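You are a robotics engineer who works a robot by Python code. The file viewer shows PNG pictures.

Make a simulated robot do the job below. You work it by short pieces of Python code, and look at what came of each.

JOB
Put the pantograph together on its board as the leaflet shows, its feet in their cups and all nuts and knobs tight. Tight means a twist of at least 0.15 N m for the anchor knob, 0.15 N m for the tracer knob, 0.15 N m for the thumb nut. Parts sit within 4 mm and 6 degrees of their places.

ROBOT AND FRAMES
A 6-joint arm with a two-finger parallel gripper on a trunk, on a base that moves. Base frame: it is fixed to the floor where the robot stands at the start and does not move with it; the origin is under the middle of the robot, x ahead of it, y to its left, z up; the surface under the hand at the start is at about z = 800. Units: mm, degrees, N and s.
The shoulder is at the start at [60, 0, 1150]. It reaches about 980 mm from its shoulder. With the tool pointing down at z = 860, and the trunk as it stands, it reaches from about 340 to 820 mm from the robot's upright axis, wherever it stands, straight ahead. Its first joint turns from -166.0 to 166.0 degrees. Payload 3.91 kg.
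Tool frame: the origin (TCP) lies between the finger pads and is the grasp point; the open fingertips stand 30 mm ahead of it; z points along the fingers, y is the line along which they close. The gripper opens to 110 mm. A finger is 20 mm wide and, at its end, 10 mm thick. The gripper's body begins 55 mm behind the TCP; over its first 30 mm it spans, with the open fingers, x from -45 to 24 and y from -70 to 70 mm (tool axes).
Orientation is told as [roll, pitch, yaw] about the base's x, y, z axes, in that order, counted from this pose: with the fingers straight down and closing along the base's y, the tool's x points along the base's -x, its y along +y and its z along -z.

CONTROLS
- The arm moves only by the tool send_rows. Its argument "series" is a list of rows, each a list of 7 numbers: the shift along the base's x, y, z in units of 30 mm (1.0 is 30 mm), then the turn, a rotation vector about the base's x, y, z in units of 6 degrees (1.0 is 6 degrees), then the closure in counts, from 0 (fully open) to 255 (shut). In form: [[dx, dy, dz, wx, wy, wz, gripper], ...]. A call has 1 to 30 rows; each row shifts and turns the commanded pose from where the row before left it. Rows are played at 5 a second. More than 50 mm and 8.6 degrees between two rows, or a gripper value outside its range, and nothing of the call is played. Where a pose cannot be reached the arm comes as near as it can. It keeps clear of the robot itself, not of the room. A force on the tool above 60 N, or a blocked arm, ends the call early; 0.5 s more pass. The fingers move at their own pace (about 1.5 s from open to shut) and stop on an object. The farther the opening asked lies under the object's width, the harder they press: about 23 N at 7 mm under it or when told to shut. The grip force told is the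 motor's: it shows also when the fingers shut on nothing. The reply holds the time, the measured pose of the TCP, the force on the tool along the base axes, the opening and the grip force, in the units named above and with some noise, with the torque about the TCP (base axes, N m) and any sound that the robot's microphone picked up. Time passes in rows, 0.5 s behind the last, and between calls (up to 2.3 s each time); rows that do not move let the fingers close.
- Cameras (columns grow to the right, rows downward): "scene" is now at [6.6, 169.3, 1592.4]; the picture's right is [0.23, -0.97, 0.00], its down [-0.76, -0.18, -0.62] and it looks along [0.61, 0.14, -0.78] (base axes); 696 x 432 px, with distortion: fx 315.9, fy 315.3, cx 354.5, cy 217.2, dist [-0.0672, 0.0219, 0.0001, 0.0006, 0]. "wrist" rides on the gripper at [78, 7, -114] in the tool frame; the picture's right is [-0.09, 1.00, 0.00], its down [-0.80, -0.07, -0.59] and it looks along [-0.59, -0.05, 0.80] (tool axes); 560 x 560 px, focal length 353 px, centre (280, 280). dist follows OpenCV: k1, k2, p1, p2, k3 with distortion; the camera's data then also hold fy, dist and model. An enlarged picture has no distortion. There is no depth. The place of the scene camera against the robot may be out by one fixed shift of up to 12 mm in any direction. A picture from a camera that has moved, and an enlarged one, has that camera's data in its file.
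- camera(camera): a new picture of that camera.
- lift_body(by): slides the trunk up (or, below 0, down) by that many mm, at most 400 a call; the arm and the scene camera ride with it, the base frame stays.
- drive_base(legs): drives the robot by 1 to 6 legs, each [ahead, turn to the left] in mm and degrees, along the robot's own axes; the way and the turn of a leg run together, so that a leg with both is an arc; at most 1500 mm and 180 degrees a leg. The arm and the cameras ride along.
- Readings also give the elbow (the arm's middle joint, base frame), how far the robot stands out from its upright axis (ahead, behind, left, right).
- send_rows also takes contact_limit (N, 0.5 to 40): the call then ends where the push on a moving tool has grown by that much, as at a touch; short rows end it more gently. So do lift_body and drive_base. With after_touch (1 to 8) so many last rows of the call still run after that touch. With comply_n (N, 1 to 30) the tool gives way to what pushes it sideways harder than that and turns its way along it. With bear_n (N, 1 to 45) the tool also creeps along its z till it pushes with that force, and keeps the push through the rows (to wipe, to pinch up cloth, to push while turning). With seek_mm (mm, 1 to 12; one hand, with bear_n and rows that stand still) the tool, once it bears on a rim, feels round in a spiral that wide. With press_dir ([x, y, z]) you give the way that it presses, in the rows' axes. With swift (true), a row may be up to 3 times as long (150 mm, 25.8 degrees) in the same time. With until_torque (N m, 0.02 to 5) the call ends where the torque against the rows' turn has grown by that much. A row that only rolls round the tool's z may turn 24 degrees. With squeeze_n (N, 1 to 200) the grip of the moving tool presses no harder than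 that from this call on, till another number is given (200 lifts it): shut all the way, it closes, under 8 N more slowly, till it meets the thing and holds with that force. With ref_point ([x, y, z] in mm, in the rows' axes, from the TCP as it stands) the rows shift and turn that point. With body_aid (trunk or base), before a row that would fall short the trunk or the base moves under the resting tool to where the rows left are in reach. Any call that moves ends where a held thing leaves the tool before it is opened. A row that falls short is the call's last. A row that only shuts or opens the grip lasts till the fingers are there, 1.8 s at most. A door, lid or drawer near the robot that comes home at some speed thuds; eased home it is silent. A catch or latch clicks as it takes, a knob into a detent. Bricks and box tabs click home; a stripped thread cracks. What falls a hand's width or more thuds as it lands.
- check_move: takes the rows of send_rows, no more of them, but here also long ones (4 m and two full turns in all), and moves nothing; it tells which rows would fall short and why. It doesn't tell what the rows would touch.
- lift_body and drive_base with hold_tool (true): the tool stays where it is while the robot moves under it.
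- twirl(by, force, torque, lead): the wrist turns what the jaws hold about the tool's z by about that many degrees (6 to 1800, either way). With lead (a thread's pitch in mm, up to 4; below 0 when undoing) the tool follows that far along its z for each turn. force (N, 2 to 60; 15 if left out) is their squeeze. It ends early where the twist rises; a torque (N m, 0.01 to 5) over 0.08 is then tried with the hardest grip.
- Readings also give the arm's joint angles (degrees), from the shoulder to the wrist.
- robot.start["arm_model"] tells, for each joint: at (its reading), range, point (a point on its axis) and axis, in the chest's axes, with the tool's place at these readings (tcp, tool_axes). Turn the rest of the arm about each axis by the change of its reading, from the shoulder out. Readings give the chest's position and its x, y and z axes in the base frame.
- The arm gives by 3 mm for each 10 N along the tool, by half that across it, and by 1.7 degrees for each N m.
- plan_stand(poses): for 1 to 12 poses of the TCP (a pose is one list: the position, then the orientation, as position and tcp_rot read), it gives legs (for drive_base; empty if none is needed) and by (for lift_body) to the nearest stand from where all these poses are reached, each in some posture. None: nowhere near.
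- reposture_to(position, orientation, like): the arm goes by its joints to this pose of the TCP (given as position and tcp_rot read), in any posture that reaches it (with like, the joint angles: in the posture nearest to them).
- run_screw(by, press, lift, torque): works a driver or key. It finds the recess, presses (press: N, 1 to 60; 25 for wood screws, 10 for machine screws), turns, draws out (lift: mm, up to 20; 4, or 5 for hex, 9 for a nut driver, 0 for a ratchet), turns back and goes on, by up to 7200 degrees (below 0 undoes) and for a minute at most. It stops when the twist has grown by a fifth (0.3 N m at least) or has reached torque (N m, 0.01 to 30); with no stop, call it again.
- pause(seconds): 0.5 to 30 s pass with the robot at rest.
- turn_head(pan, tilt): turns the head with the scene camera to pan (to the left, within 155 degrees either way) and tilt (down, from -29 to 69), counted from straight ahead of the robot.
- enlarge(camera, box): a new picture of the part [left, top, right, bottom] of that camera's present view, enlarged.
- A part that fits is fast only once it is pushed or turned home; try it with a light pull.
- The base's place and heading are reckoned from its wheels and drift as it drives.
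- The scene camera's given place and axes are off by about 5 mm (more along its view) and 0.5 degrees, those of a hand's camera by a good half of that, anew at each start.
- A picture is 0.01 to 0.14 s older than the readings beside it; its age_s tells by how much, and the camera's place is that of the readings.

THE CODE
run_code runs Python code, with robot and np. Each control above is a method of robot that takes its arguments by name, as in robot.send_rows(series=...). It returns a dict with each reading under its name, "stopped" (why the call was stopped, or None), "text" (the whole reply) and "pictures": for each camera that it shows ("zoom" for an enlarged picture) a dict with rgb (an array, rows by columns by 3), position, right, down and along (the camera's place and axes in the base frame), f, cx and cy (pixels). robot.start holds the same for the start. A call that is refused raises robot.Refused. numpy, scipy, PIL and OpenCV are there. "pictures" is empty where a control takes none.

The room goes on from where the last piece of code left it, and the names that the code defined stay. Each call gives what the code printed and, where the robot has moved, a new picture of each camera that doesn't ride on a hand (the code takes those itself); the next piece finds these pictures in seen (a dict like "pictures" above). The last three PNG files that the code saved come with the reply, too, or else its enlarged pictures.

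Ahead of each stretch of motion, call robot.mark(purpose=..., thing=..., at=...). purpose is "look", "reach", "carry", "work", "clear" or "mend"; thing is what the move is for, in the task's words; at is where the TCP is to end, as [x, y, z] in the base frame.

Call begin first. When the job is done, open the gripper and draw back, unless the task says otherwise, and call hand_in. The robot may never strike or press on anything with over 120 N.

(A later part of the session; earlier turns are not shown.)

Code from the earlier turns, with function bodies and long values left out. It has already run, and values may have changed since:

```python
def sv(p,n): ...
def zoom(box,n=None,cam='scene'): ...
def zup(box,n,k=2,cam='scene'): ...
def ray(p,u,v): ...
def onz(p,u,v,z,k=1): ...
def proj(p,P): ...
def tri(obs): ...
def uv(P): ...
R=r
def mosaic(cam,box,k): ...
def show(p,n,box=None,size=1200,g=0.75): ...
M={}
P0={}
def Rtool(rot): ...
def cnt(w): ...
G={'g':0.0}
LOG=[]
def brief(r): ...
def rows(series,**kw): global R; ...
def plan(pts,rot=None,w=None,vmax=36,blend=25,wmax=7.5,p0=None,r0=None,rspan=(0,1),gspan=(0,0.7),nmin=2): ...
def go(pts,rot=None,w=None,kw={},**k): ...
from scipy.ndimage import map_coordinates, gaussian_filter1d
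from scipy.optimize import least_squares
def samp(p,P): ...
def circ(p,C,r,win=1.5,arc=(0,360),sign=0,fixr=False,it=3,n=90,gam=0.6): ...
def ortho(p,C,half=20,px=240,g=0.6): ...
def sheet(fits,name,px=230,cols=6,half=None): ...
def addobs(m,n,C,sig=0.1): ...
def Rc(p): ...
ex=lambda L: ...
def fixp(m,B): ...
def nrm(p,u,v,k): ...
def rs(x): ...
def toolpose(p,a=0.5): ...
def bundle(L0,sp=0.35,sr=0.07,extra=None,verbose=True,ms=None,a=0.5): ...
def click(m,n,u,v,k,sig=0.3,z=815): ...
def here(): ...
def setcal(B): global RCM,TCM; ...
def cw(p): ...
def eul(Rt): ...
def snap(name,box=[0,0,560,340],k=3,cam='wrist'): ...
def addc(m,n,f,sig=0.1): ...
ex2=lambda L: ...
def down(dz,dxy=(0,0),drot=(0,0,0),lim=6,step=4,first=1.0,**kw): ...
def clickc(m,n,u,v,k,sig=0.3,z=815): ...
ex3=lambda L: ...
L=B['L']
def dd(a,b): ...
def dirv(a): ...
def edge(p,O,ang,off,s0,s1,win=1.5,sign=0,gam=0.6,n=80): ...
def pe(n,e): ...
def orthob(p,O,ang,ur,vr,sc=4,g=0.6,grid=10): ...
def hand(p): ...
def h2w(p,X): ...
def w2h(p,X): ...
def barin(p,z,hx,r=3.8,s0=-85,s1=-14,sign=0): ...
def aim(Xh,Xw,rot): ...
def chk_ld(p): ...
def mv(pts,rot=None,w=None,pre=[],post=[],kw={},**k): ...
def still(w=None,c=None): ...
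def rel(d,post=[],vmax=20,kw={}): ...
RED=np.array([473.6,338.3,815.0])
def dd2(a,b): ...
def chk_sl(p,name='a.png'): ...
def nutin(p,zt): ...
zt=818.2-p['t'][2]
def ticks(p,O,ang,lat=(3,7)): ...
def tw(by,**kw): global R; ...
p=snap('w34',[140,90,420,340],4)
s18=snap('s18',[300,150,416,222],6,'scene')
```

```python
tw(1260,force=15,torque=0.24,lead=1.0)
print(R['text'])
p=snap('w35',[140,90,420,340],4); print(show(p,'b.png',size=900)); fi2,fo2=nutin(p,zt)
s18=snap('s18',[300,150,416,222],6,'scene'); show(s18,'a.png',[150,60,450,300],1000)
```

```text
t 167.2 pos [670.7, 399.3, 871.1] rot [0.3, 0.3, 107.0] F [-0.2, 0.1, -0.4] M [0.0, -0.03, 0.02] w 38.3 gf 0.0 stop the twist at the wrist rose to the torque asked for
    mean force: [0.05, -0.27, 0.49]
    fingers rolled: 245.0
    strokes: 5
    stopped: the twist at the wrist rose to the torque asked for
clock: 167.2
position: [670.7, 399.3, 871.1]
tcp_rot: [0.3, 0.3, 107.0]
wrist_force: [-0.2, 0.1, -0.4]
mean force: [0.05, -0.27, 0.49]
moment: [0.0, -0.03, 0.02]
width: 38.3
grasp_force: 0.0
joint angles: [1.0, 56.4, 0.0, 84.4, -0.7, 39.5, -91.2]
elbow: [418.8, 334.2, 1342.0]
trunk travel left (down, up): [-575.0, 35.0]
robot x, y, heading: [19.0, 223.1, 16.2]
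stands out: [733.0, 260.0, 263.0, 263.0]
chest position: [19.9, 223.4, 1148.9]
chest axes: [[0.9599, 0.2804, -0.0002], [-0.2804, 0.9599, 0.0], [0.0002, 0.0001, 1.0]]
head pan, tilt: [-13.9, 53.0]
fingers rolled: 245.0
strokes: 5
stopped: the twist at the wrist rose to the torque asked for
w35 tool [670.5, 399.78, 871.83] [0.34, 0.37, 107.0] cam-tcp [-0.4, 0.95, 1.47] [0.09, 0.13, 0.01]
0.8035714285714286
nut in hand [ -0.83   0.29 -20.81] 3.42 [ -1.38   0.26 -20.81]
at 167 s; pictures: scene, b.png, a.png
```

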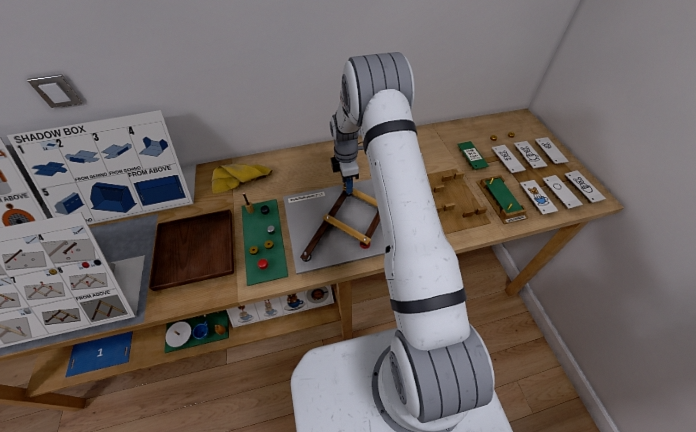

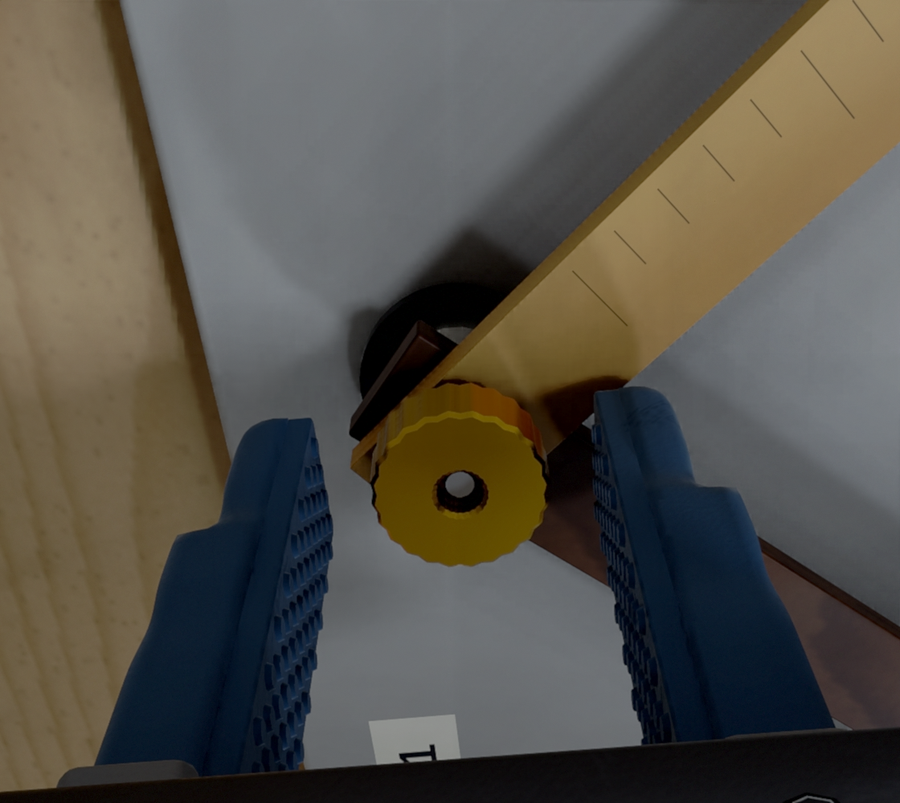

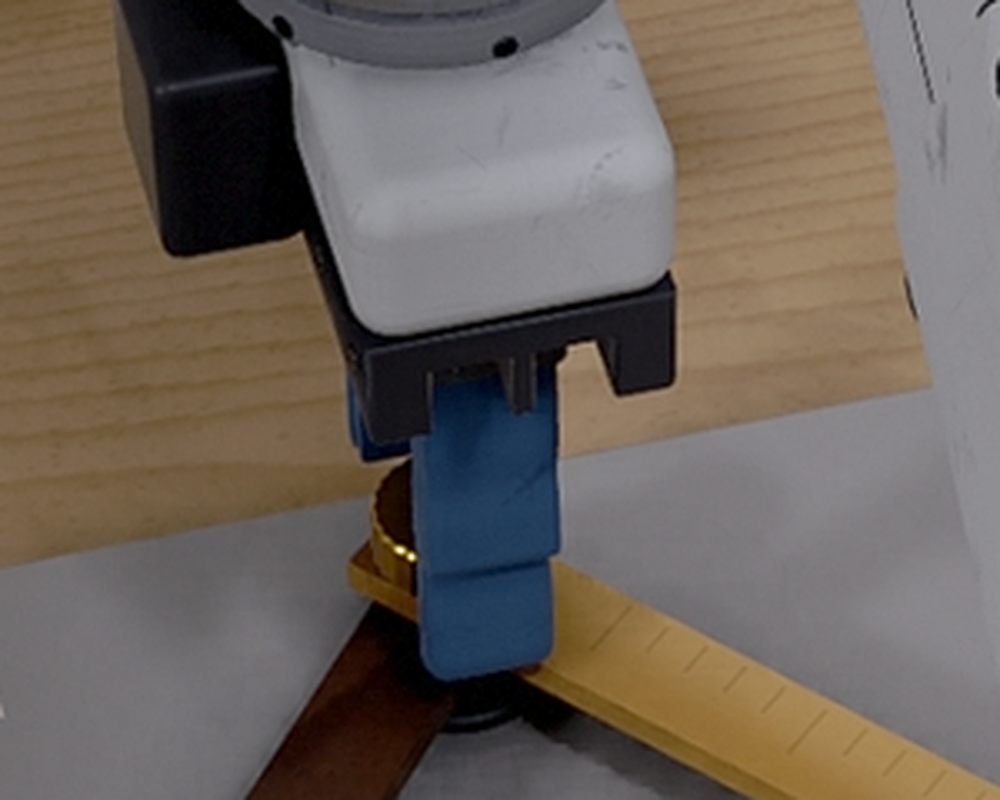

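```python
G['rot']=np.array([0,0,107.]); t_=p['t']
def fetch_nut(N,yaw,tag,zup=915):
    global p,zt
    t_=here()[0]; g=N.copy(); g[2]=838.8
    robot.mark(purpose='reach',thing='thumb nut',at=g.tolist())
    mv([[t_[0],t_[1],zup],[g[0],g[1],zup],g+[0,0,30]],[0,0,yaw],rspan=(0.15,0.85),vmax=34,blend=25)
    p=snap(tag+'a',[210,130,350,270],4)
    f1=circ(p,N,3.4,2.0,sign=1); f1=circ(p,f1['C'],f1['r'],0.4,sign=1); print(f1['C'],f1['r'],f1['err']); sheet({'n':f1},'a.png')
    assert abs(f1['r']-3.6)<0.45 and f1['err']<0.15
    g=f1['C'].copy(); g[2]=838.5
    rel(g-p['t'],vmax=14)
    p=snap(tag+'b',[210,160,350,300],4); zt=818.2-p['t'][2]; fi,fo=nutin(p,zt); sheet({'n':f1,'i':fi,'o':fo},'a.png')
    assert abs(fi['r']-3.6)<0.45 and fi['err']<0.15
    rows(still(c=255),squeeze_n=15)
    assert 22<R['width']<28
fetch_nut(L['n3'],130,'w36')
t_=here()[0]; g=np.array([598.1,285.9,917])
robot.mark(purpose='carry',thing='thumb nut',at=[g[0],g[1],875])
mv([[t_[0],t_[1],935],[g[0],g[1],935],g],[0,0,130],vmax=34,blend=35)
p=snap('w37',[70,60,490,340],4); print(show(p,'b.png')); fi2,fo2=nutin(p,zt)
```

```text
t 170.3 pos [458.3, 617.6, 870.2] rot [0.1, 0.6, 130.1] F [-0.4, 0.0, 0.8] M [-0.02, -0.07, -0.04] w 38.3 gf 0.1 stop None
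    joints allow a turn about the tool's z of: [250.0, -80.0]
w36a tool [458.09, 617.36, 870.23] [0.09, 0.5, 130.03] cam-tcp [-0.43, -0.47, 0.06] [-0.01, -0.21, -0.14]
[459.01 618.47 818.19] 3.4156238578686726 0.07303555331166223
t 171.9 pos [459.1, 617.4, 838.2] rot [0.1, 0.3, 130.1] F [-0.7, -0.4, 0.4] M [0.01, 0.0, 0.0] w 38.3 gf 0.1 stop None
    joints allow a turn about the tool's z of: [250.0, -80.0]
w36b tool [458.29, 617.95, 838.26] [0.13, 0.35, 130.03] cam-tcp [-1.63, 1.1, 0.13] [0.07, 0.11, -0.14]
nut in hand [  0.88  -0.37 -20.06] 3.92 [ -0.11  -0.42 -20.06]
t 173.1 pos [459.4, 617.7, 838.7] rot [0.1, 0.3, 130.1] F [-0.8, -0.5, 0.7] M [-0.02, 0.02, 0.0] w 24.3 gf 13.8 stop None
    mean force: [-0.27, 0.04, 0.31]
    joints allow a turn about the tool's z of: [250.0, -80.0]
t 176.7 pos [598.8, 285.2, 916.9] rot [0.1, 0.3, 130.1] F [0.6, 0.4, 0.2] M [0.01, 0.03, -0.02] w 24.3 gf 13.0 stop None
    joints allow a turn about the tool's z of: [290.0, -40.0]
w37 tool [598.37, 284.84, 916.58] [0.15, 0.34, 130.05] cam-tcp [-0.85, -0.73, -0.64] [0.1, 0.08, -0.1]
0.7142857142857143
nut in hand [  0.43   0.01 -20.06] 3.93 [ -0.52  -0.03 -20.06]
at 177 s; pictures: scene, a.png, b.png
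```

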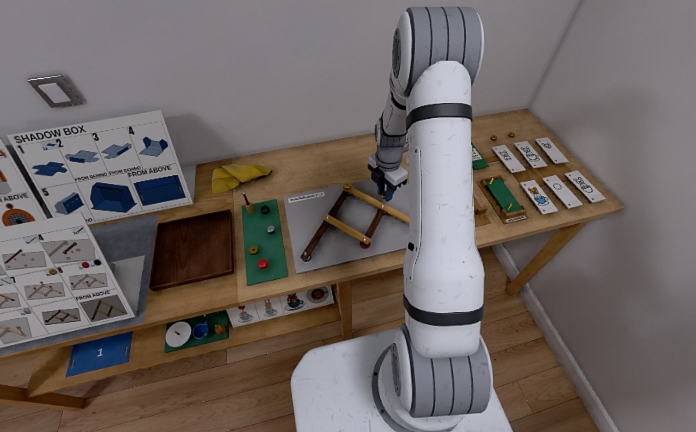

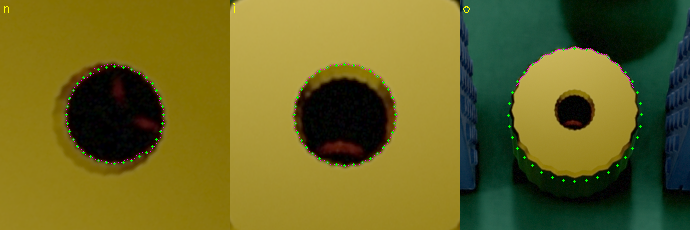

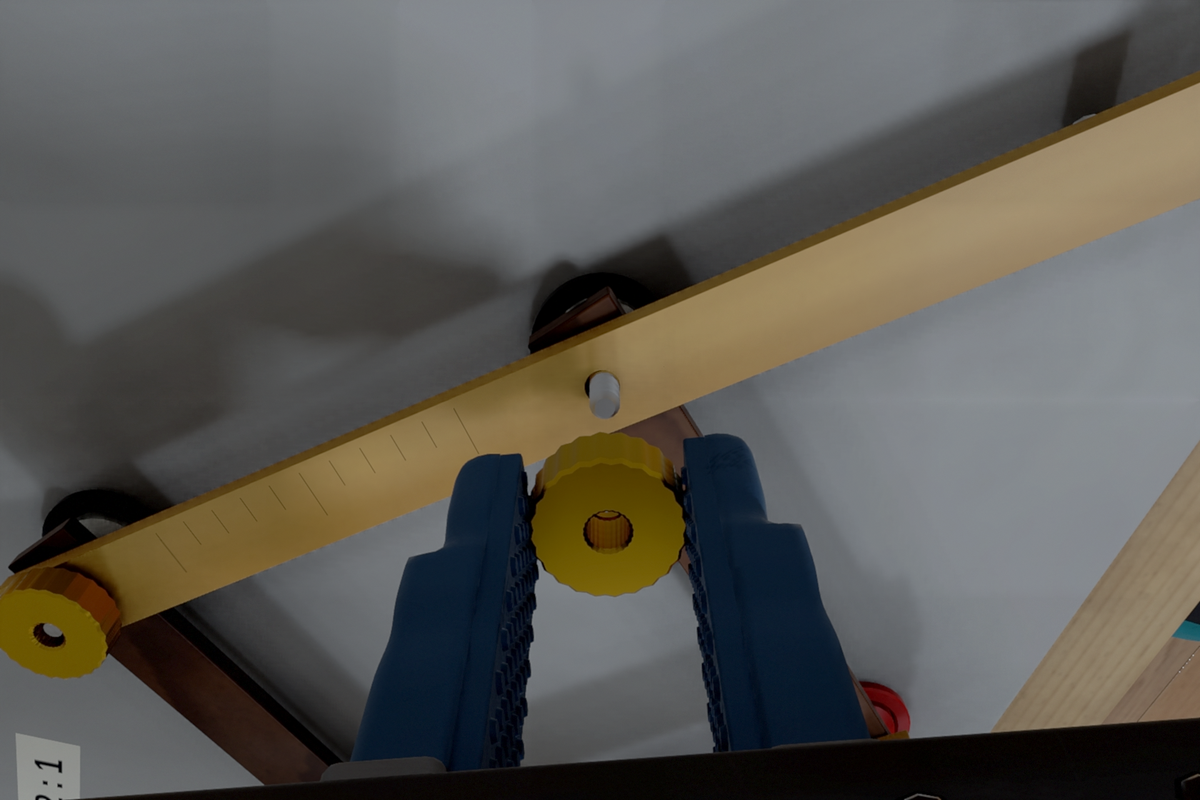

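```python
G['rot']=np.array([0.12,0.35,130.])
fs=circ(p,onz(p,604,405,847,0.7142857),2.0,0.4); print('stud',fs['C'],fs['r'],fs['err']); sheet({'s':fs},'a.png',300)
def ref_ll(q,O):
    T=ticks(q,O,57.1,(-7,-3)); e=edge(q,O,57.1,10,-100,-35); e2=edge(q,O,57.1,10,60,105); e3=edge(q,O,57.1,-10,-70,70,0.9,sign=1)
    print((T[:,1]-T[:,0]),np.polyfit(T[:,0],T[:,1],1).tolist()); pe('far a',e); pe('far b',e2); pe('near',e3)
O=fs['C']*[1,1,0]+[0,0,837]; ref_ll(p,O)
d=fs['C']-h2w(p,[0.3,0,-32]); print(d)
rel([d[0],d[1],881.5-p['t'][2]],vmax=16)
p=snap('w38',[70,60,490,340],4); ref_ll(p,O); print(h2w(p,[0.3,0,-32])-fs['C'])
```

```text
stud [597.65 285.93 847.  ] 2.0636566323491747 0.04308280797071862
[0.42 0.46 0.48 0.52 0.54 0.56 0.76 0.78 0.82 0.84 0.9 ] [1.006884848484827, 0.1789090909094853]
far a 9.49 57.698 0.016 80
far b 9.03 58.076 0.024 79
near -10.45 57.718 0.027 70
[ -0.59   1.06 -37.58]
t 178.0 pos [597.9, 287.6, 880.7] rot [0.2, 0.3, 130.1] F [0.3, 0.0, -1.0] M [0.0, -0.03, 0.0] w 24.3 gf 12.8 stop None
    joints allow a turn about the tool's z of: [290.0, -50.0]
w38 tool [598.0, 287.02, 880.96] [0.22, 0.32, 130.02] cam-tcp [0.2, -1.15, 0.52] [0.03, 0.03, -0.16]
[0.62 0.62 0.64 0.64 0.64 0.66 0.84 0.84 0.84 0.84 0.84] [1.0038545454545242, 0.4689090909095017]
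far a 9.7 57.648 0.011 76
far b 9.26 57.986 0.027 80
near -10.21 57.693 0.017 70
[0.18 1.11 1.96]
at 178 s; pictures: scene, a.png
```

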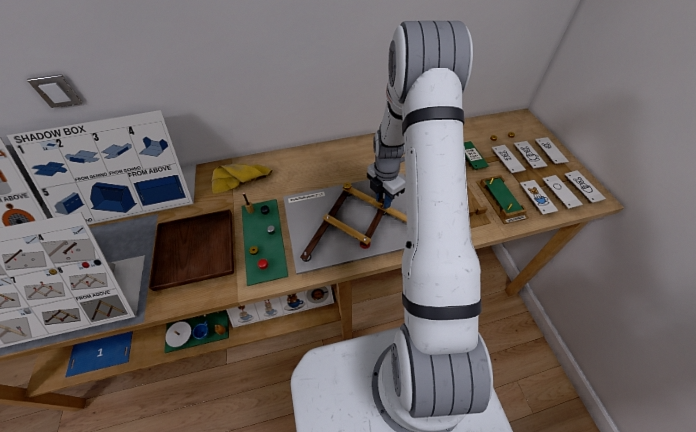

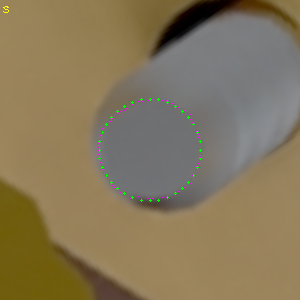

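```python
down(10,(-0.24,-0.78),lim=3,step=1.5,first=0.5)
p=snap('w39',[210,160,350,300],4); show(p,'a.png',size=700)
print(p['t'][2]+zt)
assert p['t'][2]+zt<855.8
robot.mark(purpose='work',thing='thumb nut',at=[597.7,286.3,870.5])
tw(1700,force=15,torque=0.24,lead=1.0)
p=snap('w40',[140,90,420,340],4); print(show(p,'b.png',size=900))
s19=snap('s19',[295,175,411,262],6,'scene'); show(s19,'c.png')
```

```text
t 180.0 pos [599.1, 286.1, 873.7] rot [0.1, 0.3, 130.1] F [-0.6, 0.1, -0.1] M [-0.04, 0.05, 0.02] w 24.3 gf 14.5 stop stopped in row 8: the force on the tool changed by as much as was asked; the commanded pose now lies on the row's line, as far along as the tool got
    joints allow a turn about the tool's z of: [290.0, -50.0]
    stopped in row 8: the force on the tool changed by as much as was asked; the commanded pose now lies on the row's line, as far along as the tool got
w39 tool [598.62, 285.57, 873.55] [0.14, 0.32, 130.04] cam-tcp [-0.97, -1.06, -0.29] [0.09, 0.05, -0.11]
853.4916484306257
t 227.8 pos [599.6, 285.4, 870.1] rot [-0.5, -0.7, -25.1] F [-0.4, 0.9, -0.2] M [0.0, 0.02, 0.01] w 38.5 gf 0.0 stop the twist at the wrist rose to the torque asked for
    mean force: [0.17, -0.19, 0.21]
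    fingers rolled: 1111.0
    strokes: 9
    stopped: the twist at the wrist rose to the torque asked for
w40 tool [599.48, 285.39, 869.67] [-0.57, -0.73, -25.14] cam-tcp [-0.24, -0.02, -0.87] [-0.14, -0.06, -0.09]
0.8035714285714286
at 228 s; pictures: scene, a.png, b.png, c.png
```

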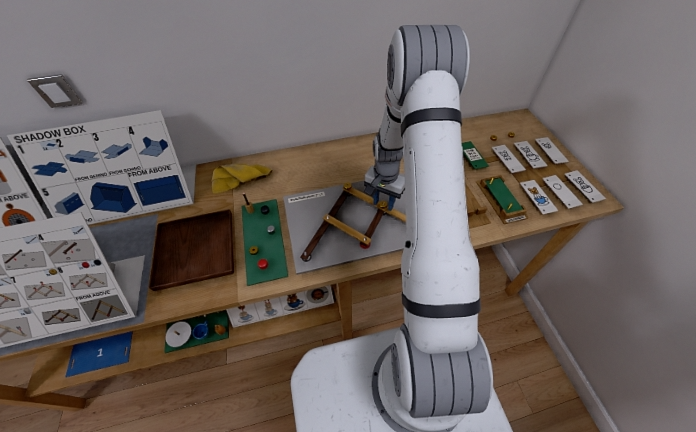

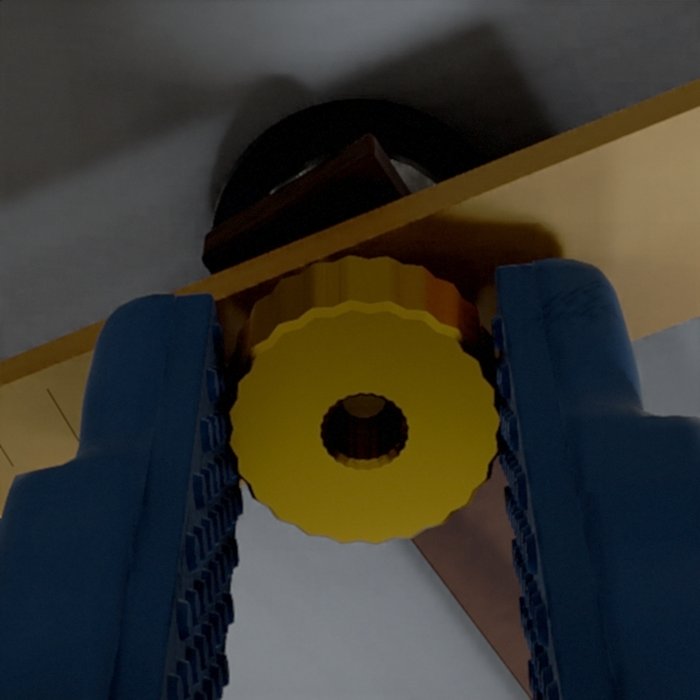

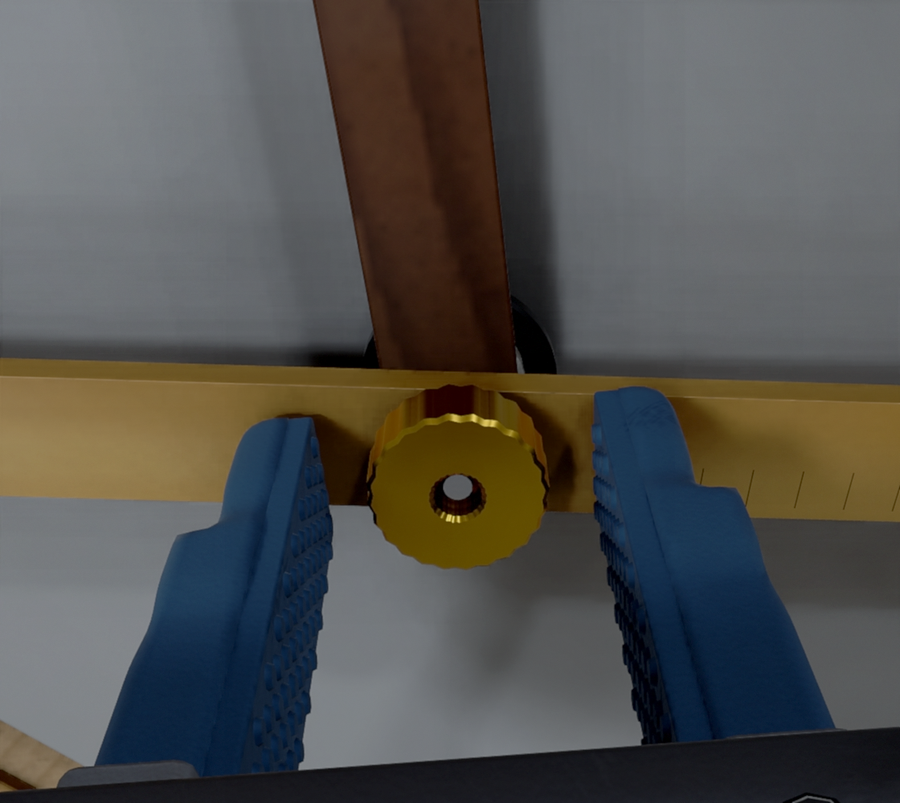

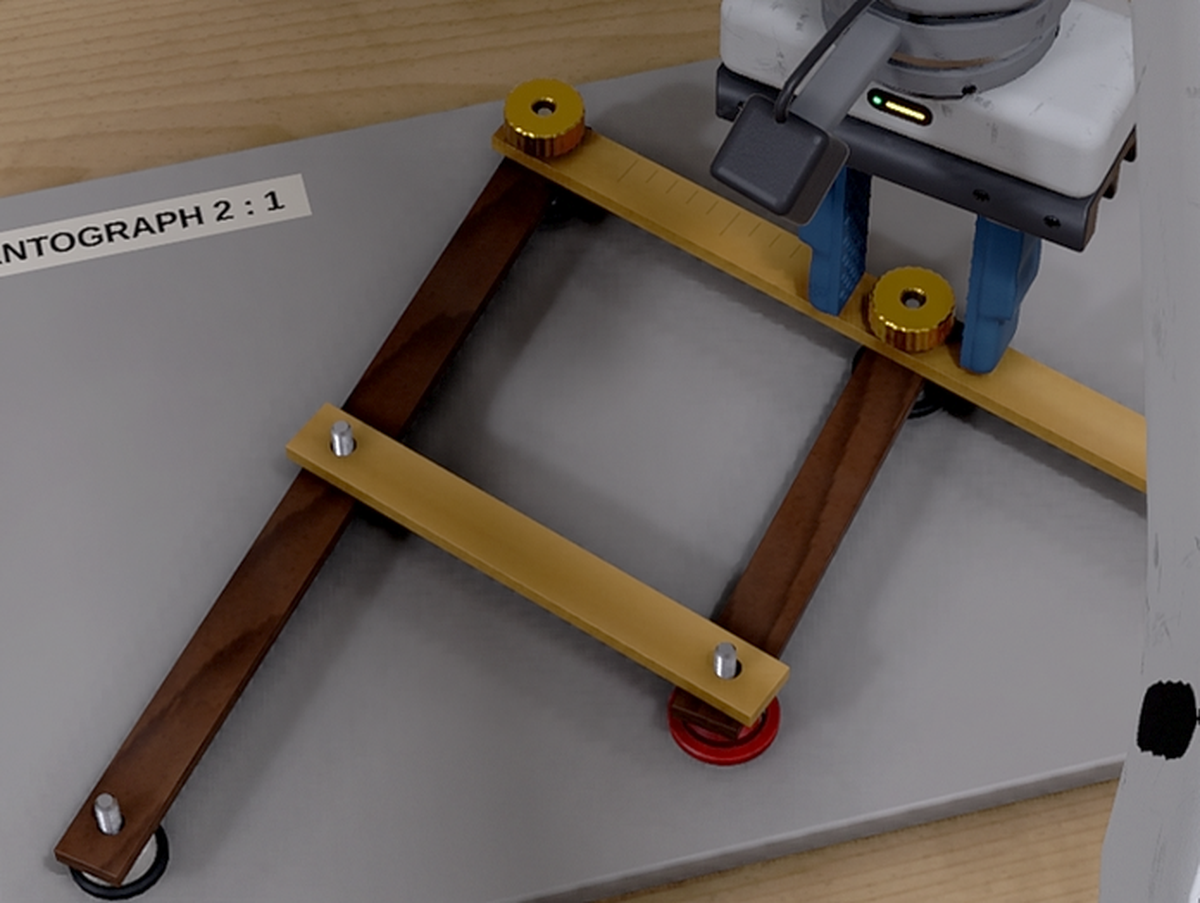

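```python
G['rot']=np.array([-0.5,-0.65,-25.1])
fetch_nut(L['n2'],40,'w41')
t_=here()[0]; g=np.array([546.6,451.7,917])
robot.mark(purpose='carry',thing='thumb nut',at=[g[0],g[1],874])
mv([[t_[0],t_[1],935],[g[0],g[1],935],g],[0,0,62],vmax=34,blend=35,rspan=(0.15,0.85))
p=snap('w42',[70,60,490,340],4); print(show(p,'b.png')); fi2,fo2=nutin(p,zt)
```

```text
t 231.7 pos [436.4, 659.1, 868.5] rot [-0.2, -0.3, 39.9] F [-0.5, 0.3, 0.4] M [0.01, 0.02, -0.02] w 38.5 gf 0.0 stop None
    joints allow a turn about the tool's z of: [160.0, -180.0]
w41a tool [436.53, 659.16, 868.69] [-0.17, -0.25, 39.84] cam-tcp [0.25, 0.11, 0.38] [0.06, 0.11, -0.13]
[437.08 658.87 818.21] 3.3938403613723778 0.07499627291318456
t 232.9 pos [437.6, 660.1, 838.7] rot [-0.2, -0.3, 39.9] F [0.0, -0.4, 0.2] M [-0.01, 0.01, 0.03] w 38.5 gf 0.0 stop None
    joints allow a turn about the tool's z of: [160.0, -180.0]
w41b tool [437.12, 659.49, 839.13] [-0.17, -0.24, 39.83] cam-tcp [-0.97, -1.23, 0.85] [0.06, 0.13, -0.14]
nut in hand [  0.04   0.73 -20.93] 3.39 [ -0.54   0.7  -20.93]
t 234.2 pos [437.5, 660.4, 838.3] rot [-0.2, -0.2, 39.9] F [-0.9, -0.5, -0.4] M [0.0, -0.02, 0.0] w 24.1 gf 13.1 stop None
    mean force: [0.06, -0.18, 0.19]
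    joints allow a turn about the tool's z of: [160.0, -180.0]
t 237.2 pos [548.7, 452.3, 917.2] rot [-0.1, 0.1, 62.0] F [0.2, 0.1, -0.5] M [0.01, -0.01, 0.03] w 24.1 gf 13.5 stop None
    joints allow a turn about the tool's z of: [210.0, -130.0]
w42 tool [548.18, 451.72, 916.92] [-0.06, 0.15, 61.93] cam-tcp [-1.03, -1.16, -0.57] [0.07, 0.1, -0.15]
0.7142857142857143
nut in hand [  0.6   -0.06 -20.93] 3.93 [ -0.47   0.06 -20.93]
at 237 s; pictures: scene, a.png, b.png
```

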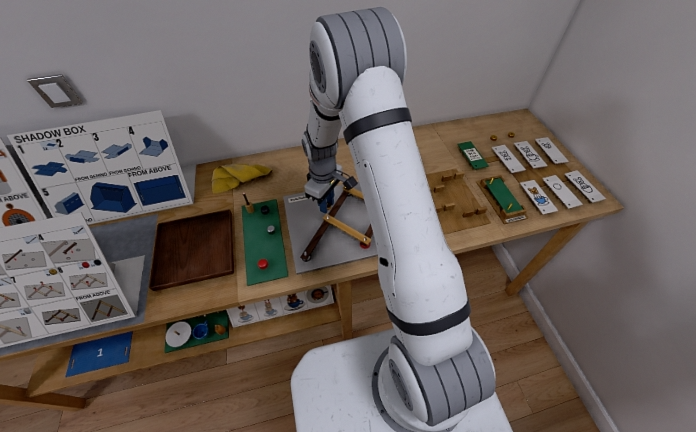

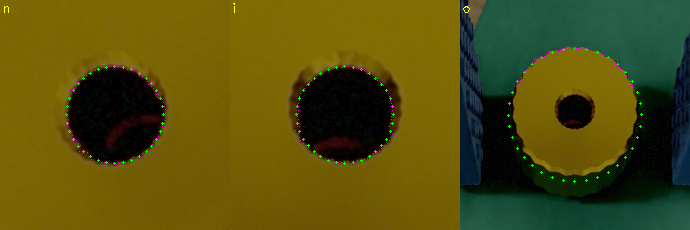

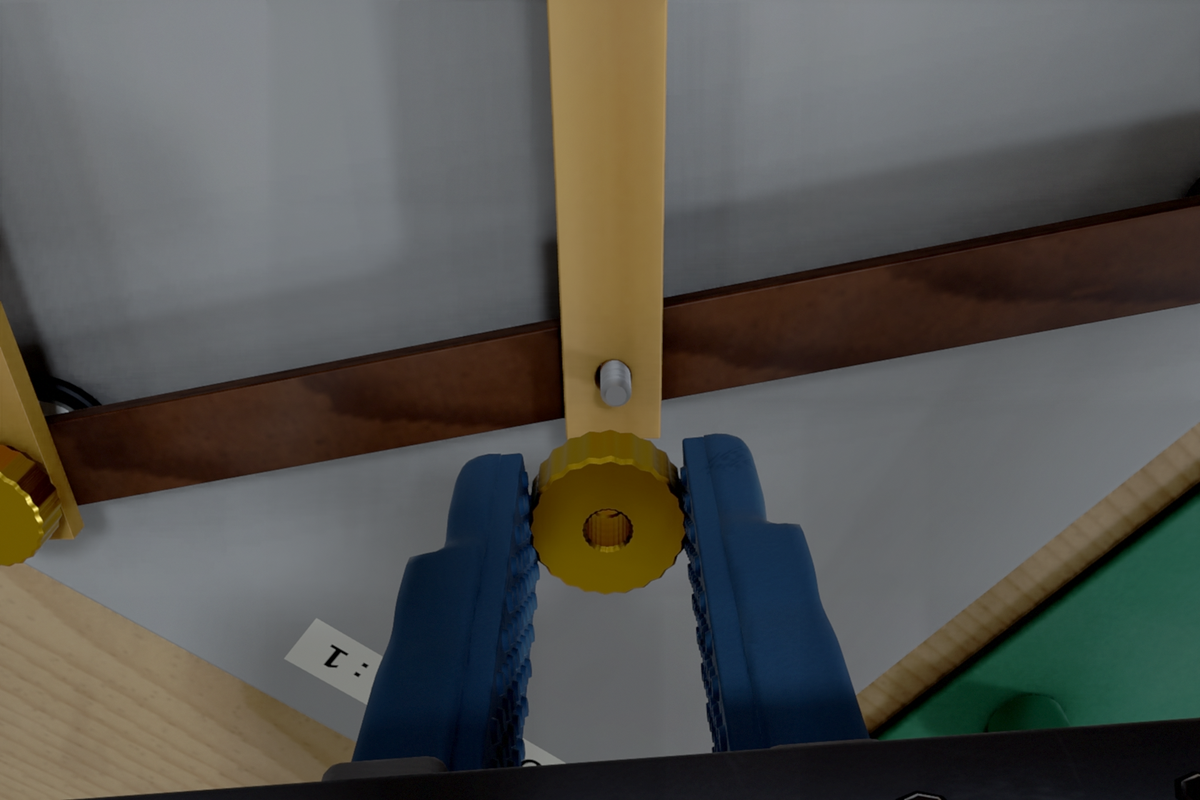

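```python
fs=circ(p,onz(p,616,393,847,0.7142857),2.0,0.4); print('stud',fs['C'],fs['r'],fs['err']); sheet({'s':fs},'a.png',300)
assert abs(fs['r']-2.03)<0.12
def offs(q,S,specs):
    out=[]
    for z,ang,off,s0,s1,sg in specs:
        e=edge(q,[S[0],S[1],z],ang,off,s0,s1,2.0,sign=sg); out.append(e['off']+np.radians(e['ang']-ang)*(s0+s1)/2); pe('  edge',e)
    return np.array(out)
def shift(o0,o1,specs):
    A=np.array([dirv(s[1]+90)[:2] for s in specs]); x=np.linalg.lstsq(A,o1-o0,rcond=None)[0]; print('shift',x,'res',A@x-(o1-o0)); return np.r_[x,0],np.abs(A@x-(o1-o0)).max()
sp=[(837,57,10,-55,-20,0),(837,57,-10,-55,-20,0),(832,-22.8,10,38,75,1),(832,-22.8,10,-75,-38,1)]
o0=offs(p,fs['C'],sp); NH=[0.45,0,-32.5]
d=fs['C']-h2w(p,NH); print(d)
rel([d[0],d[1],881.5-p['t'][2]],vmax=16)
p=snap('w43',[70,60,490,340],3); sh,rs_=shift(o0,offs(p,fs['C'],sp),sp); d=fs['C']+sh-h2w(p,NH); print(d)
assert rs_<0.4 and np.linalg.norm(d[:2])<2.5
down(10,d[:2],lim=3,step=1.5,first=0.5)
p=snap('w44',[210,160,350,300],4); show(p,'a.png',size=700)
print(p['t'][2]+zt)
assert p['t'][2]+zt<855.3
robot.mark(purpose='work',thing='thumb nut',at=[546.6,451.7,870.5])
tw(1700,force=15,torque=0.24,lead=1.0)
p=snap('w45',[140,90,420,340],4); print(show(p,'b.png',size=900))
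s20=snap('s20',[235,190,391,275],6,'scene'); print(show(s20,'c.png'))
```

```text
stud [546.14 452.12 847.  ] 2.0865264139307262 0.047642643196962986
  edge 9.4 57.585 0.014 80
  edge -10.69 57.301 0.025 80
  edge 8.99 -22.657 0.01 80
  edge 9.04 -22.717 0.012 80
[ -2.25   0.1  -37.42]
t 238.7 pos [545.5, 450.6, 882.5] rot [-0.1, 0.1, 62.0] F [0.2, -0.1, 0.4] M [0.01, 0.04, 0.01] w 24.1 gf 13.2 stop None
    joints allow a turn about the tool's z of: [210.0, -130.0]
w43 tool [545.24, 450.67, 882.03] [-0.12, 0.1, 61.95] cam-tcp [-0.53, 0.14, -0.93] [-0.03, 0.01, -0.09]
  edge 9.34 57.661 0.017 80
  edge -10.9 57.182 0.041 75
  edge 8.06 -22.524 0.013 80
  edge 8.11 -22.723 0.01 80
shift [-0.37 -0.78] res [-0.01  0.01 -0.06  0.06]
[ 0.29  0.35 -2.53]
t 241.1 pos [547.6, 451.3, 873.7] rot [-0.1, 0.0, 61.9] F [-0.3, -0.5, 1.2] M [0.02, -0.04, -0.01] w 24.1 gf 14.0 stop stopped in row 8: the force on the tool changed by as much as was asked; the commanded pose now lies on the row's line, as far along as the tool got
    joints allow a turn about the tool's z of: [210.0, -130.0]
    stopped in row 8: the force on the tool changed by as much as was asked; the commanded pose now lies on the row's line, as far along as the tool got
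w44 tool [546.88, 450.75, 874.47] [-0.11, 0.06, 61.9] cam-tcp [-1.44, -1.09, 1.54] [-0.02, 0.13, -0.01]
853.5435460948042
t 290.0 pos [547.0, 452.2, 869.7] rot [-0.1, 0.1, 4.7] F [0.1, 0.8, 0.1] M [-0.04, 0.04, 0.0] w 37.5 gf 0.1 stop the twist at the wrist rose to the torque asked for
    mean force: [-0.06, -0.12, -0.3]
    fingers rolled: 1132.0
    strokes: 9
    stopped: the twist at the wrist rose to the torque asked for
w45 tool [547.29, 452.08, 869.43] [-0.07, 0.1, 4.7] cam-tcp [0.58, -0.23, -0.54] [0.07, 0.0, 0.0]
0.8035714285714286
1.2820512820512822
at 290 s; pictures: scene, a.png, b.png, c.png
```

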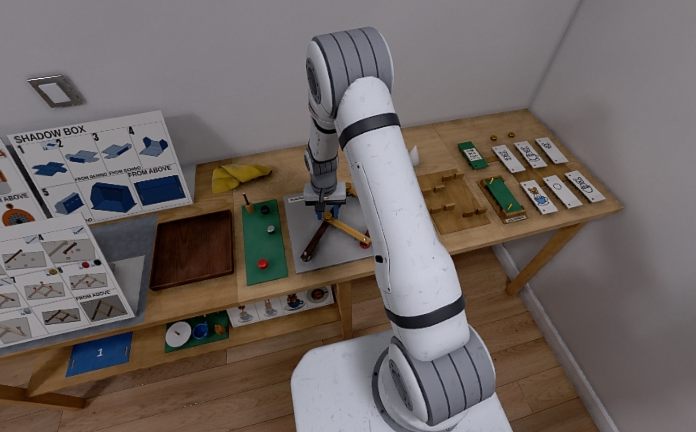

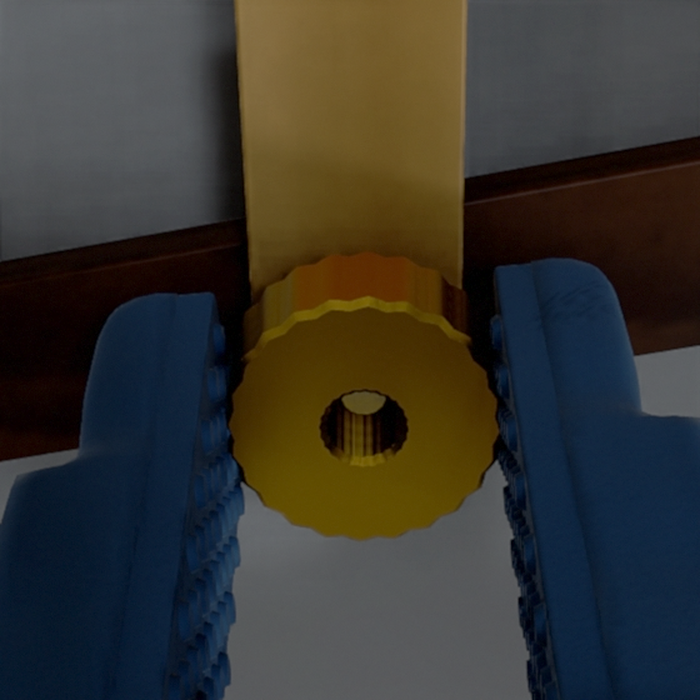

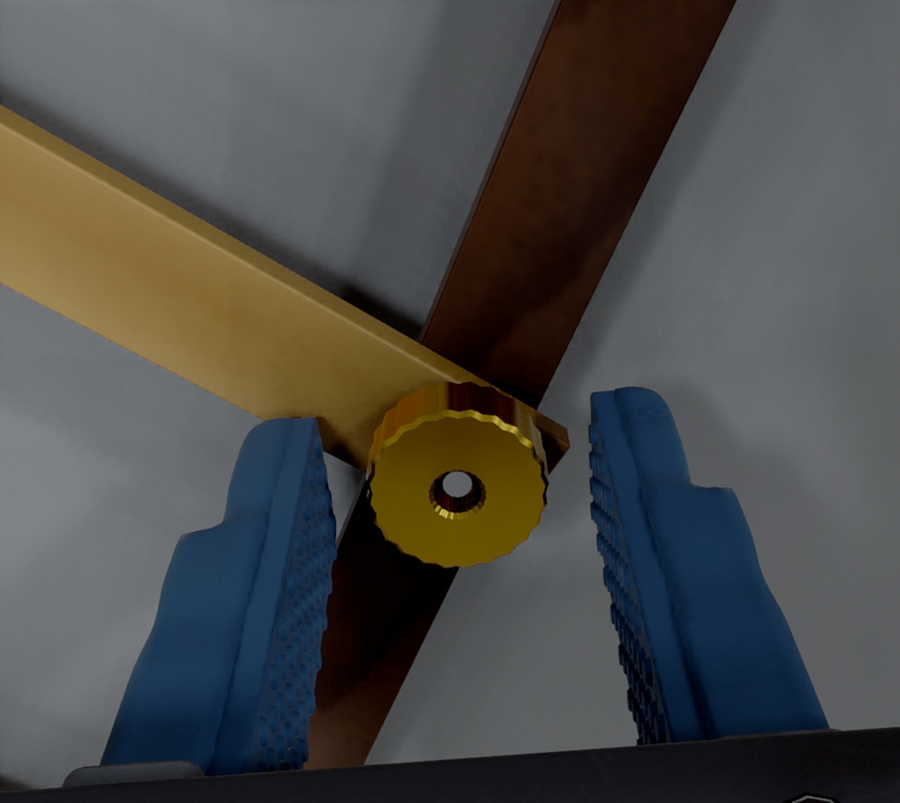

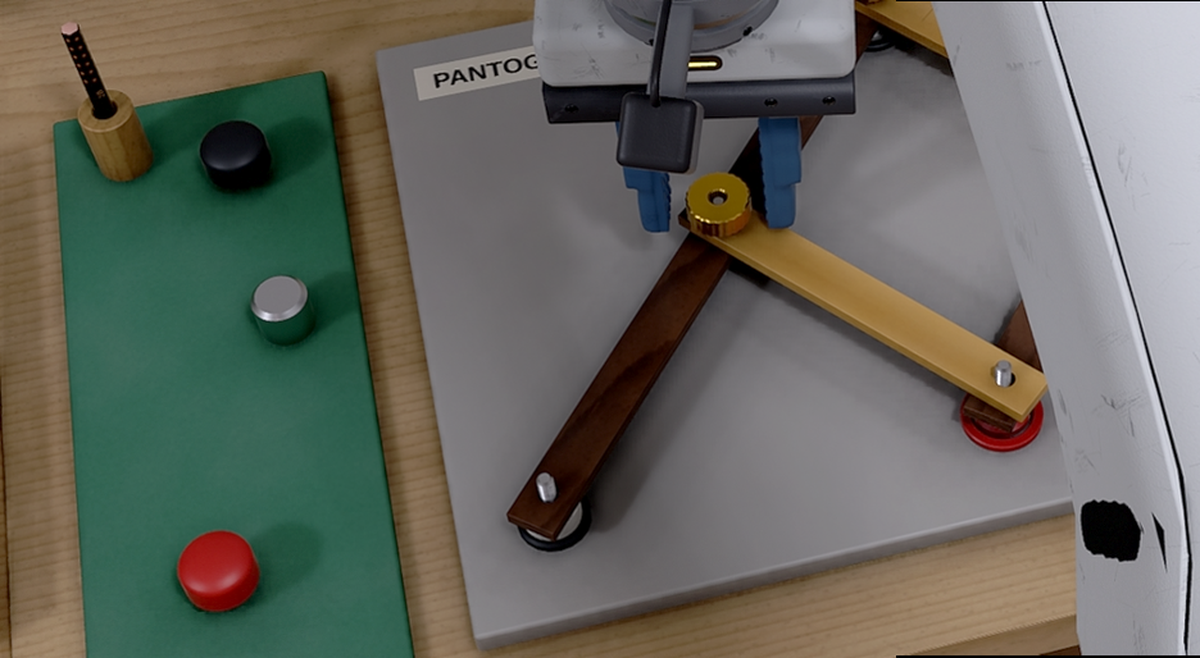

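```python
def outline(p,C,kind,r0=6,r1=20,n=72):
    o=p['position']; w_=np.array(C)-o; w_/=np.linalg.norm(w_); e1=np.cross(w_,[0,0,1.]); e1/=np.linalg.norm(e1); e2=np.cross(e1,w_)
    a=np.radians(np.arange(n)*360/n); D=np.cos(a)[:,None]*e1+np.sin(a)[:,None]*e2; rr=np.arange(r0,r1,0.05)
    I=gaussian_filter1d(samp(p,C+D[:,None]*rr[None,:,None]),2,axis=1)
    s={'red':I[...,0]-1.5*I[...,1]-2,'black':(I[...,0]+I[...,2])*0.72-I[...,1]+1}[kind]
    out=[]
    for i in range(n):
        if np.isnan(s[i]).any(): continue
        bad=np.convolve(s[i]<0,np.ones(10),'valid')>=10
        if bad.any() and bad.argmax()>0: d=C+D[i]*rr[bad.argmax()]-o; out.append(d/np.linalg.norm(d))
    return o,np.array(out)
def sdfray(o,D,x):
    zs=np.linspace(x[2]-3,x[3]+3,120); P=o+D[:,None]*((zs[None]-o[2])/D[:,2:3])[...,None]
    rc=np.where(zs>(x[2]+x[3])/2,x[5],x[6])[None]
    q=np.stack([np.linalg.norm(P[...,:2]-x[:2],axis=-1)-x[4]+rc,np.abs(P[...,2]-(x[2]+x[3])/2)-(x[3]-x[2])/2+rc],-1)
    return (np.linalg.norm(np.maximum(q,0),axis=-1)+np.minimum(q.max(-1),0)-rc).min(1)
B2=bundle({**P0,**L},sp=0.5,extra=ex3,verbose=False)
KN={}
for kind,C,ms in [('red',np.array([393,621.7,818]),['w1','w2','w26','s1']),('black',np.array([582,656,818]),['w1','w3','w26','s1'])]:
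    OL=[outline(fixp(m,B2),C,kind) for m in ms]
    s=least_squares(lambda x:np.r_[np.concatenate([sdfray(o,D,x) for o,D in OL]),(x[5]-3)*0.1,(x[6]-2)*0.1],[C[0],C[1],811,826,13.5,3,2],loss='soft_l1',f_scale=0.2)
    KN[kind]=s.x; print(kind,s.x,np.median(np.abs(s.fun)),[len(D) for o,D in OL])
```

```text
chi2 55.4 dof 103 wrist [ 0.14 -0.22  0.56  2.43 -0.34 -2.3 ] [0.08 0.07 0.04 0.3  0.22 0.38] scene [-0.35 -0.04  0.02 -1.18 -0.12 10.43] [9.57 0.66]
red [392.37 621.85 812.86 825.62  13.57   1.27  -0.19] 0.07126408393812456 [72, 30, 72, 72]
black [583.78 656.07 809.89 825.    13.01  -0.34   3.42] 0.21676653055207917 [68, 72, 72, 72]
at 290 s; pictures: none, as the robot has not moved
```

```python
G['rot']=np.array([-0.07,0.1,4.7])
def knobfit(p,kind,C,dz=0):
    x0=KN[kind].copy(); x0[2:4]+=dz; C=np.array([C[0],C[1],x0[2:4].mean()])
    o,D=outline(p,C,kind)
    s=least_squares(lambda y:sdfray(o,D,np.r_[y,x0[2:]]),C[:2],loss='cauchy',f_scale=0.3)
    E=o+D*((C[2]-o[2])/D[:,2:3]); print(kind,s.x,np.median(np.abs(s.fun)),np.median(s.fun),len(D))
    return dict(p=p,C=np.r_[s.x,C[2]],r=x0[4],E=E,err=np.median(np.abs(s.fun)))
def fetch_knob(kind,name,yaw,tag,zup=915):
    global p,dzk
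    t_=here()[0]; g=np.r_[KN[kind][:2],843]
    robot.mark(purpose='reach',thing=name,at=g.tolist())
    mv([[t_[0],t_[1],zup],[g[0],g[1],zup],g+[0,0,32]],[0,0,yaw],rspan=(0.15,0.85),vmax=34,blend=25)
    p=snap(tag+'a',[210,130,350,270],4); f1=knobfit(p,kind,g); sheet({'n':f1},'a.png',300)
    assert f1['err']<0.5
    g[:2]=f1['C'][:2]; rel(g-p['t'],vmax=14)
    p=snap(tag+'b',[210,160,350,300],4); dzk=-p['t'][2]; f2=knobfit(hand(p),kind,[0,0],dzk); sheet({'n':f1,'i':f2},'a.png',300)
    assert f2['err']<0.5 and np.linalg.norm(f2['C'][:2])<2.5
    rows(still(c=255),squeeze_n=15)
    assert 22<R['width']<29
fetch_knob('red','red tracer knob',35,'w46')
t_=here()[0]; g=np.array([473.3,338.5,925])
robot.mark(purpose='carry',thing='red tracer knob',at=[g[0],g[1],878])
mv([[t_[0],t_[1],940],[g[0],g[1],940],g],[0,0,57],vmax=34,blend=35,rspan=(0.15,0.85))
p=snap('w47',[70,60,490,340],4); print(show(p,'b.png')); fk=knobfit(hand(p),'red',[0,0],dzk)
```

```text
t 292.9 pos [392.5, 622.9, 876.9] rot [0.0, 0.2, 35.2] F [0.5, -0.5, 1.5] M [-0.02, -0.04, -0.01] w 37.5 gf 0.0 stop None
    joints allow a turn about the tool's z of: [150.0, -180.0]
w46a tool [392.25, 622.88, 875.95] [0.06, 0.21, 35.12] cam-tcp [-0.5, -0.04, -1.9] [0.11, 0.01, -0.15]
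red [392.15 622.36] 0.07068307638173543 -0.05693420478122668 72
t 294.1 pos [392.7, 620.9, 842.0] rot [0.0, 0.2, 35.2] F [0.3, -0.4, 0.1] M [0.02, 0.0, 0.02] w 37.5 gf 0.1 stop None
    joints allow a turn about the tool's z of: [150.0, -190.0]
w46b tool [392.63, 620.8, 842.98] [0.01, 0.18, 35.14] cam-tcp [-0.14, -0.2, 1.97] [0.02, -0.03, -0.12]
red [0.08 0.84] 0.10973167981517329 -0.10973167981517329 72
t 295.1 pos [392.9, 621.2, 842.0] rot [0.1, 0.2, 35.0] F [-0.2, -0.6, 1.0] M [0.0, 0.03, -0.01] w 26.4 gf 13.2 stop None
    mean force: [0.03, -0.24, 0.1]
    joints allow a turn about the tool's z of: [150.0, -190.0]
t 298.3 pos [472.0, 337.3, 924.8] rot [0.2, 0.0, 56.8] F [0.6, -0.4, -0.4] M [-0.05, 0.01, 0.01] w 26.4 gf 13.5 stop None
    joints allow a turn about the tool's z of: [210.0, -130.0]
w47 tool [472.36, 337.66, 925.11] [0.19, 0.02, 56.74] cam-tcp [0.73, 0.72, 0.62] [-0.01, 0.04, -0.12]
0.7142857142857143
red [0.38 0.07] 0.14368780020755745 -0.14368780020755745 72
at 298 s; pictures: scene, a.png, b.png
```

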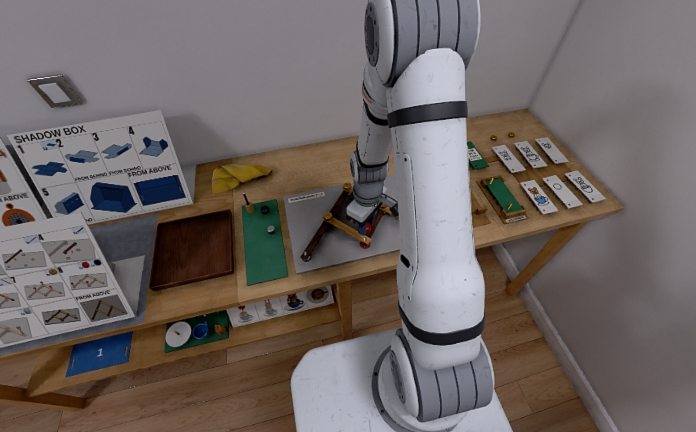

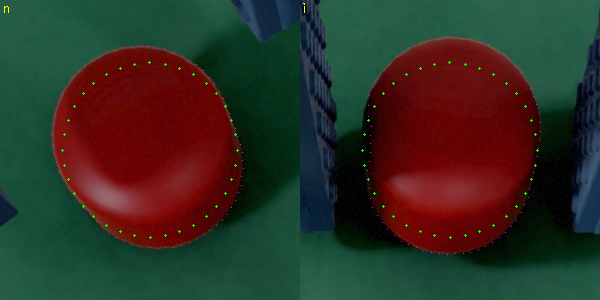

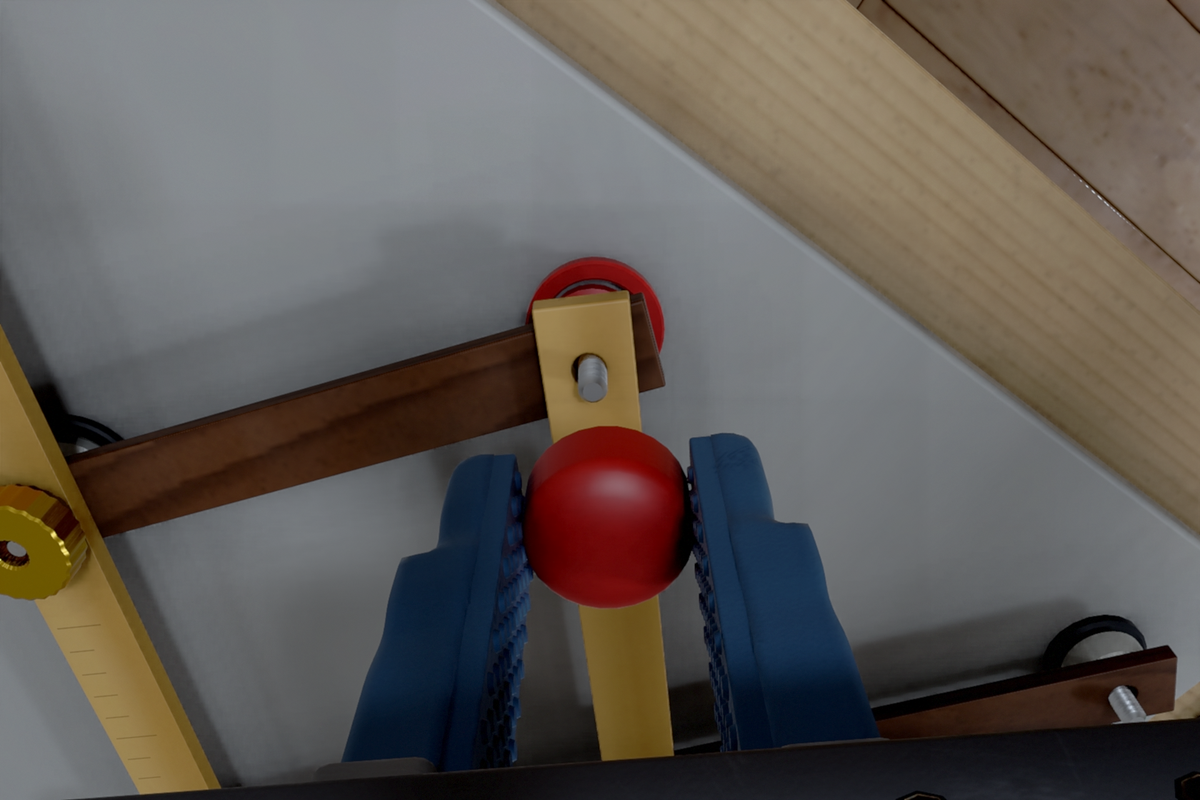

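```python
fs=circ(p,onz(p,593,391,847,0.7142857),2.0,0.4); print('stud',fs['C'],fs['r'],fs['err'])
c0=circ(p,RED,16,2.0,arc=(165,300),fixr=True,sign=1); print('cup',c0['C'],c0['err']); sheet({'s':fs,'c':c0},'a.png',300)
assert abs(fs['r']-2.03)<0.15
sp=[(832,-22.8,10,38,75,1)]; o0=offs(p,fs['C'],sp); NH=[0.2,0.05,-36.2]
d=fs['C']-h2w(p,NH); print(d)
rel([d[0],d[1],886-p['t'][2]],vmax=16)
p=snap('w48',[70,60,490,340],3); o1=offs(p,fs['C'],sp); c1=circ(p,RED,16,2.0,arc=(165,300),fixr=True,sign=1); sh=c1['C']-c0['C']; print(sh,sh@dirv(67.2),o1-o0)
d=fs['C']+sh-h2w(p,NH); print(d)
assert abs(sh@dirv(67.2)-(o1-o0)[0])<0.4 and np.linalg.norm(d[:2])<2.5
down(11,d[:2],lim=3,step=1.5,first=0.5)
p=snap('w49',[210,160,350,300],4); show(p,'b.png',size=700); print('knob bottom',p['t'][2]-36.2); fk=knobfit(hand(p),'red',[0,0],dzk)
s21=snap('s21',[300,200,416,272],6,'scene'); show(s21,'c.png',[240,100,540,340],900)
```

```text
stud [475.35 337.7  847.  ] 2.0136013562642905 0.038325486219997984
cup [473.91 336.74 815.  ] 0.04060666593250062
  edge 9.21 -22.899 0.011 80
[  3.03  -0.21 -41.91]
t 299.5 pos [475.8, 337.0, 885.4] rot [0.2, -0.1, 56.8] F [0.8, 0.9, -0.7] M [0.02, 0.01, 0.02] w 26.4 gf 12.7 stop None
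    joints allow a turn about the tool's z of: [210.0, -130.0]
w48 tool [476.09, 337.69, 885.98] [0.25, -0.04, 56.73] cam-tcp [0.59, 1.38, 1.15] [0.1, 0.11, -0.14]
  edge 9.73 -22.891 0.009 80
[-0.08  0.62  0.  ] 0.5429105119889298 [0.54]
[-0.78  0.33 -2.78]
t 301.7 pos [474.4, 339.2, 877.0] rot [0.1, 0.0, 56.8] F [-2.3, 0.2, 0.9] M [-0.04, -0.05, -0.01] w 26.4 gf 13.5 stop stopped in row 8: the force on the tool changed by as much as was asked; the commanded pose now lies on the row's line, as far along as the tool got
    joints allow a turn about the tool's z of: [210.0, -130.0]
    stopped in row 8: the force on the tool changed by as much as was asked; the commanded pose now lies on the row's line, as far along as the tool got
w49 tool [474.37, 338.36, 876.69] [0.13, -0.0, 56.77] cam-tcp [-0.05, -1.67, -0.61] [0.07, -0.01, -0.06]
knob bottom 840.4941555552882
red [0.15 0.08] 0.28203749384926174 0.056765280362597426 70
at 302 s; pictures: scene, a.png, b.png, c.png
```

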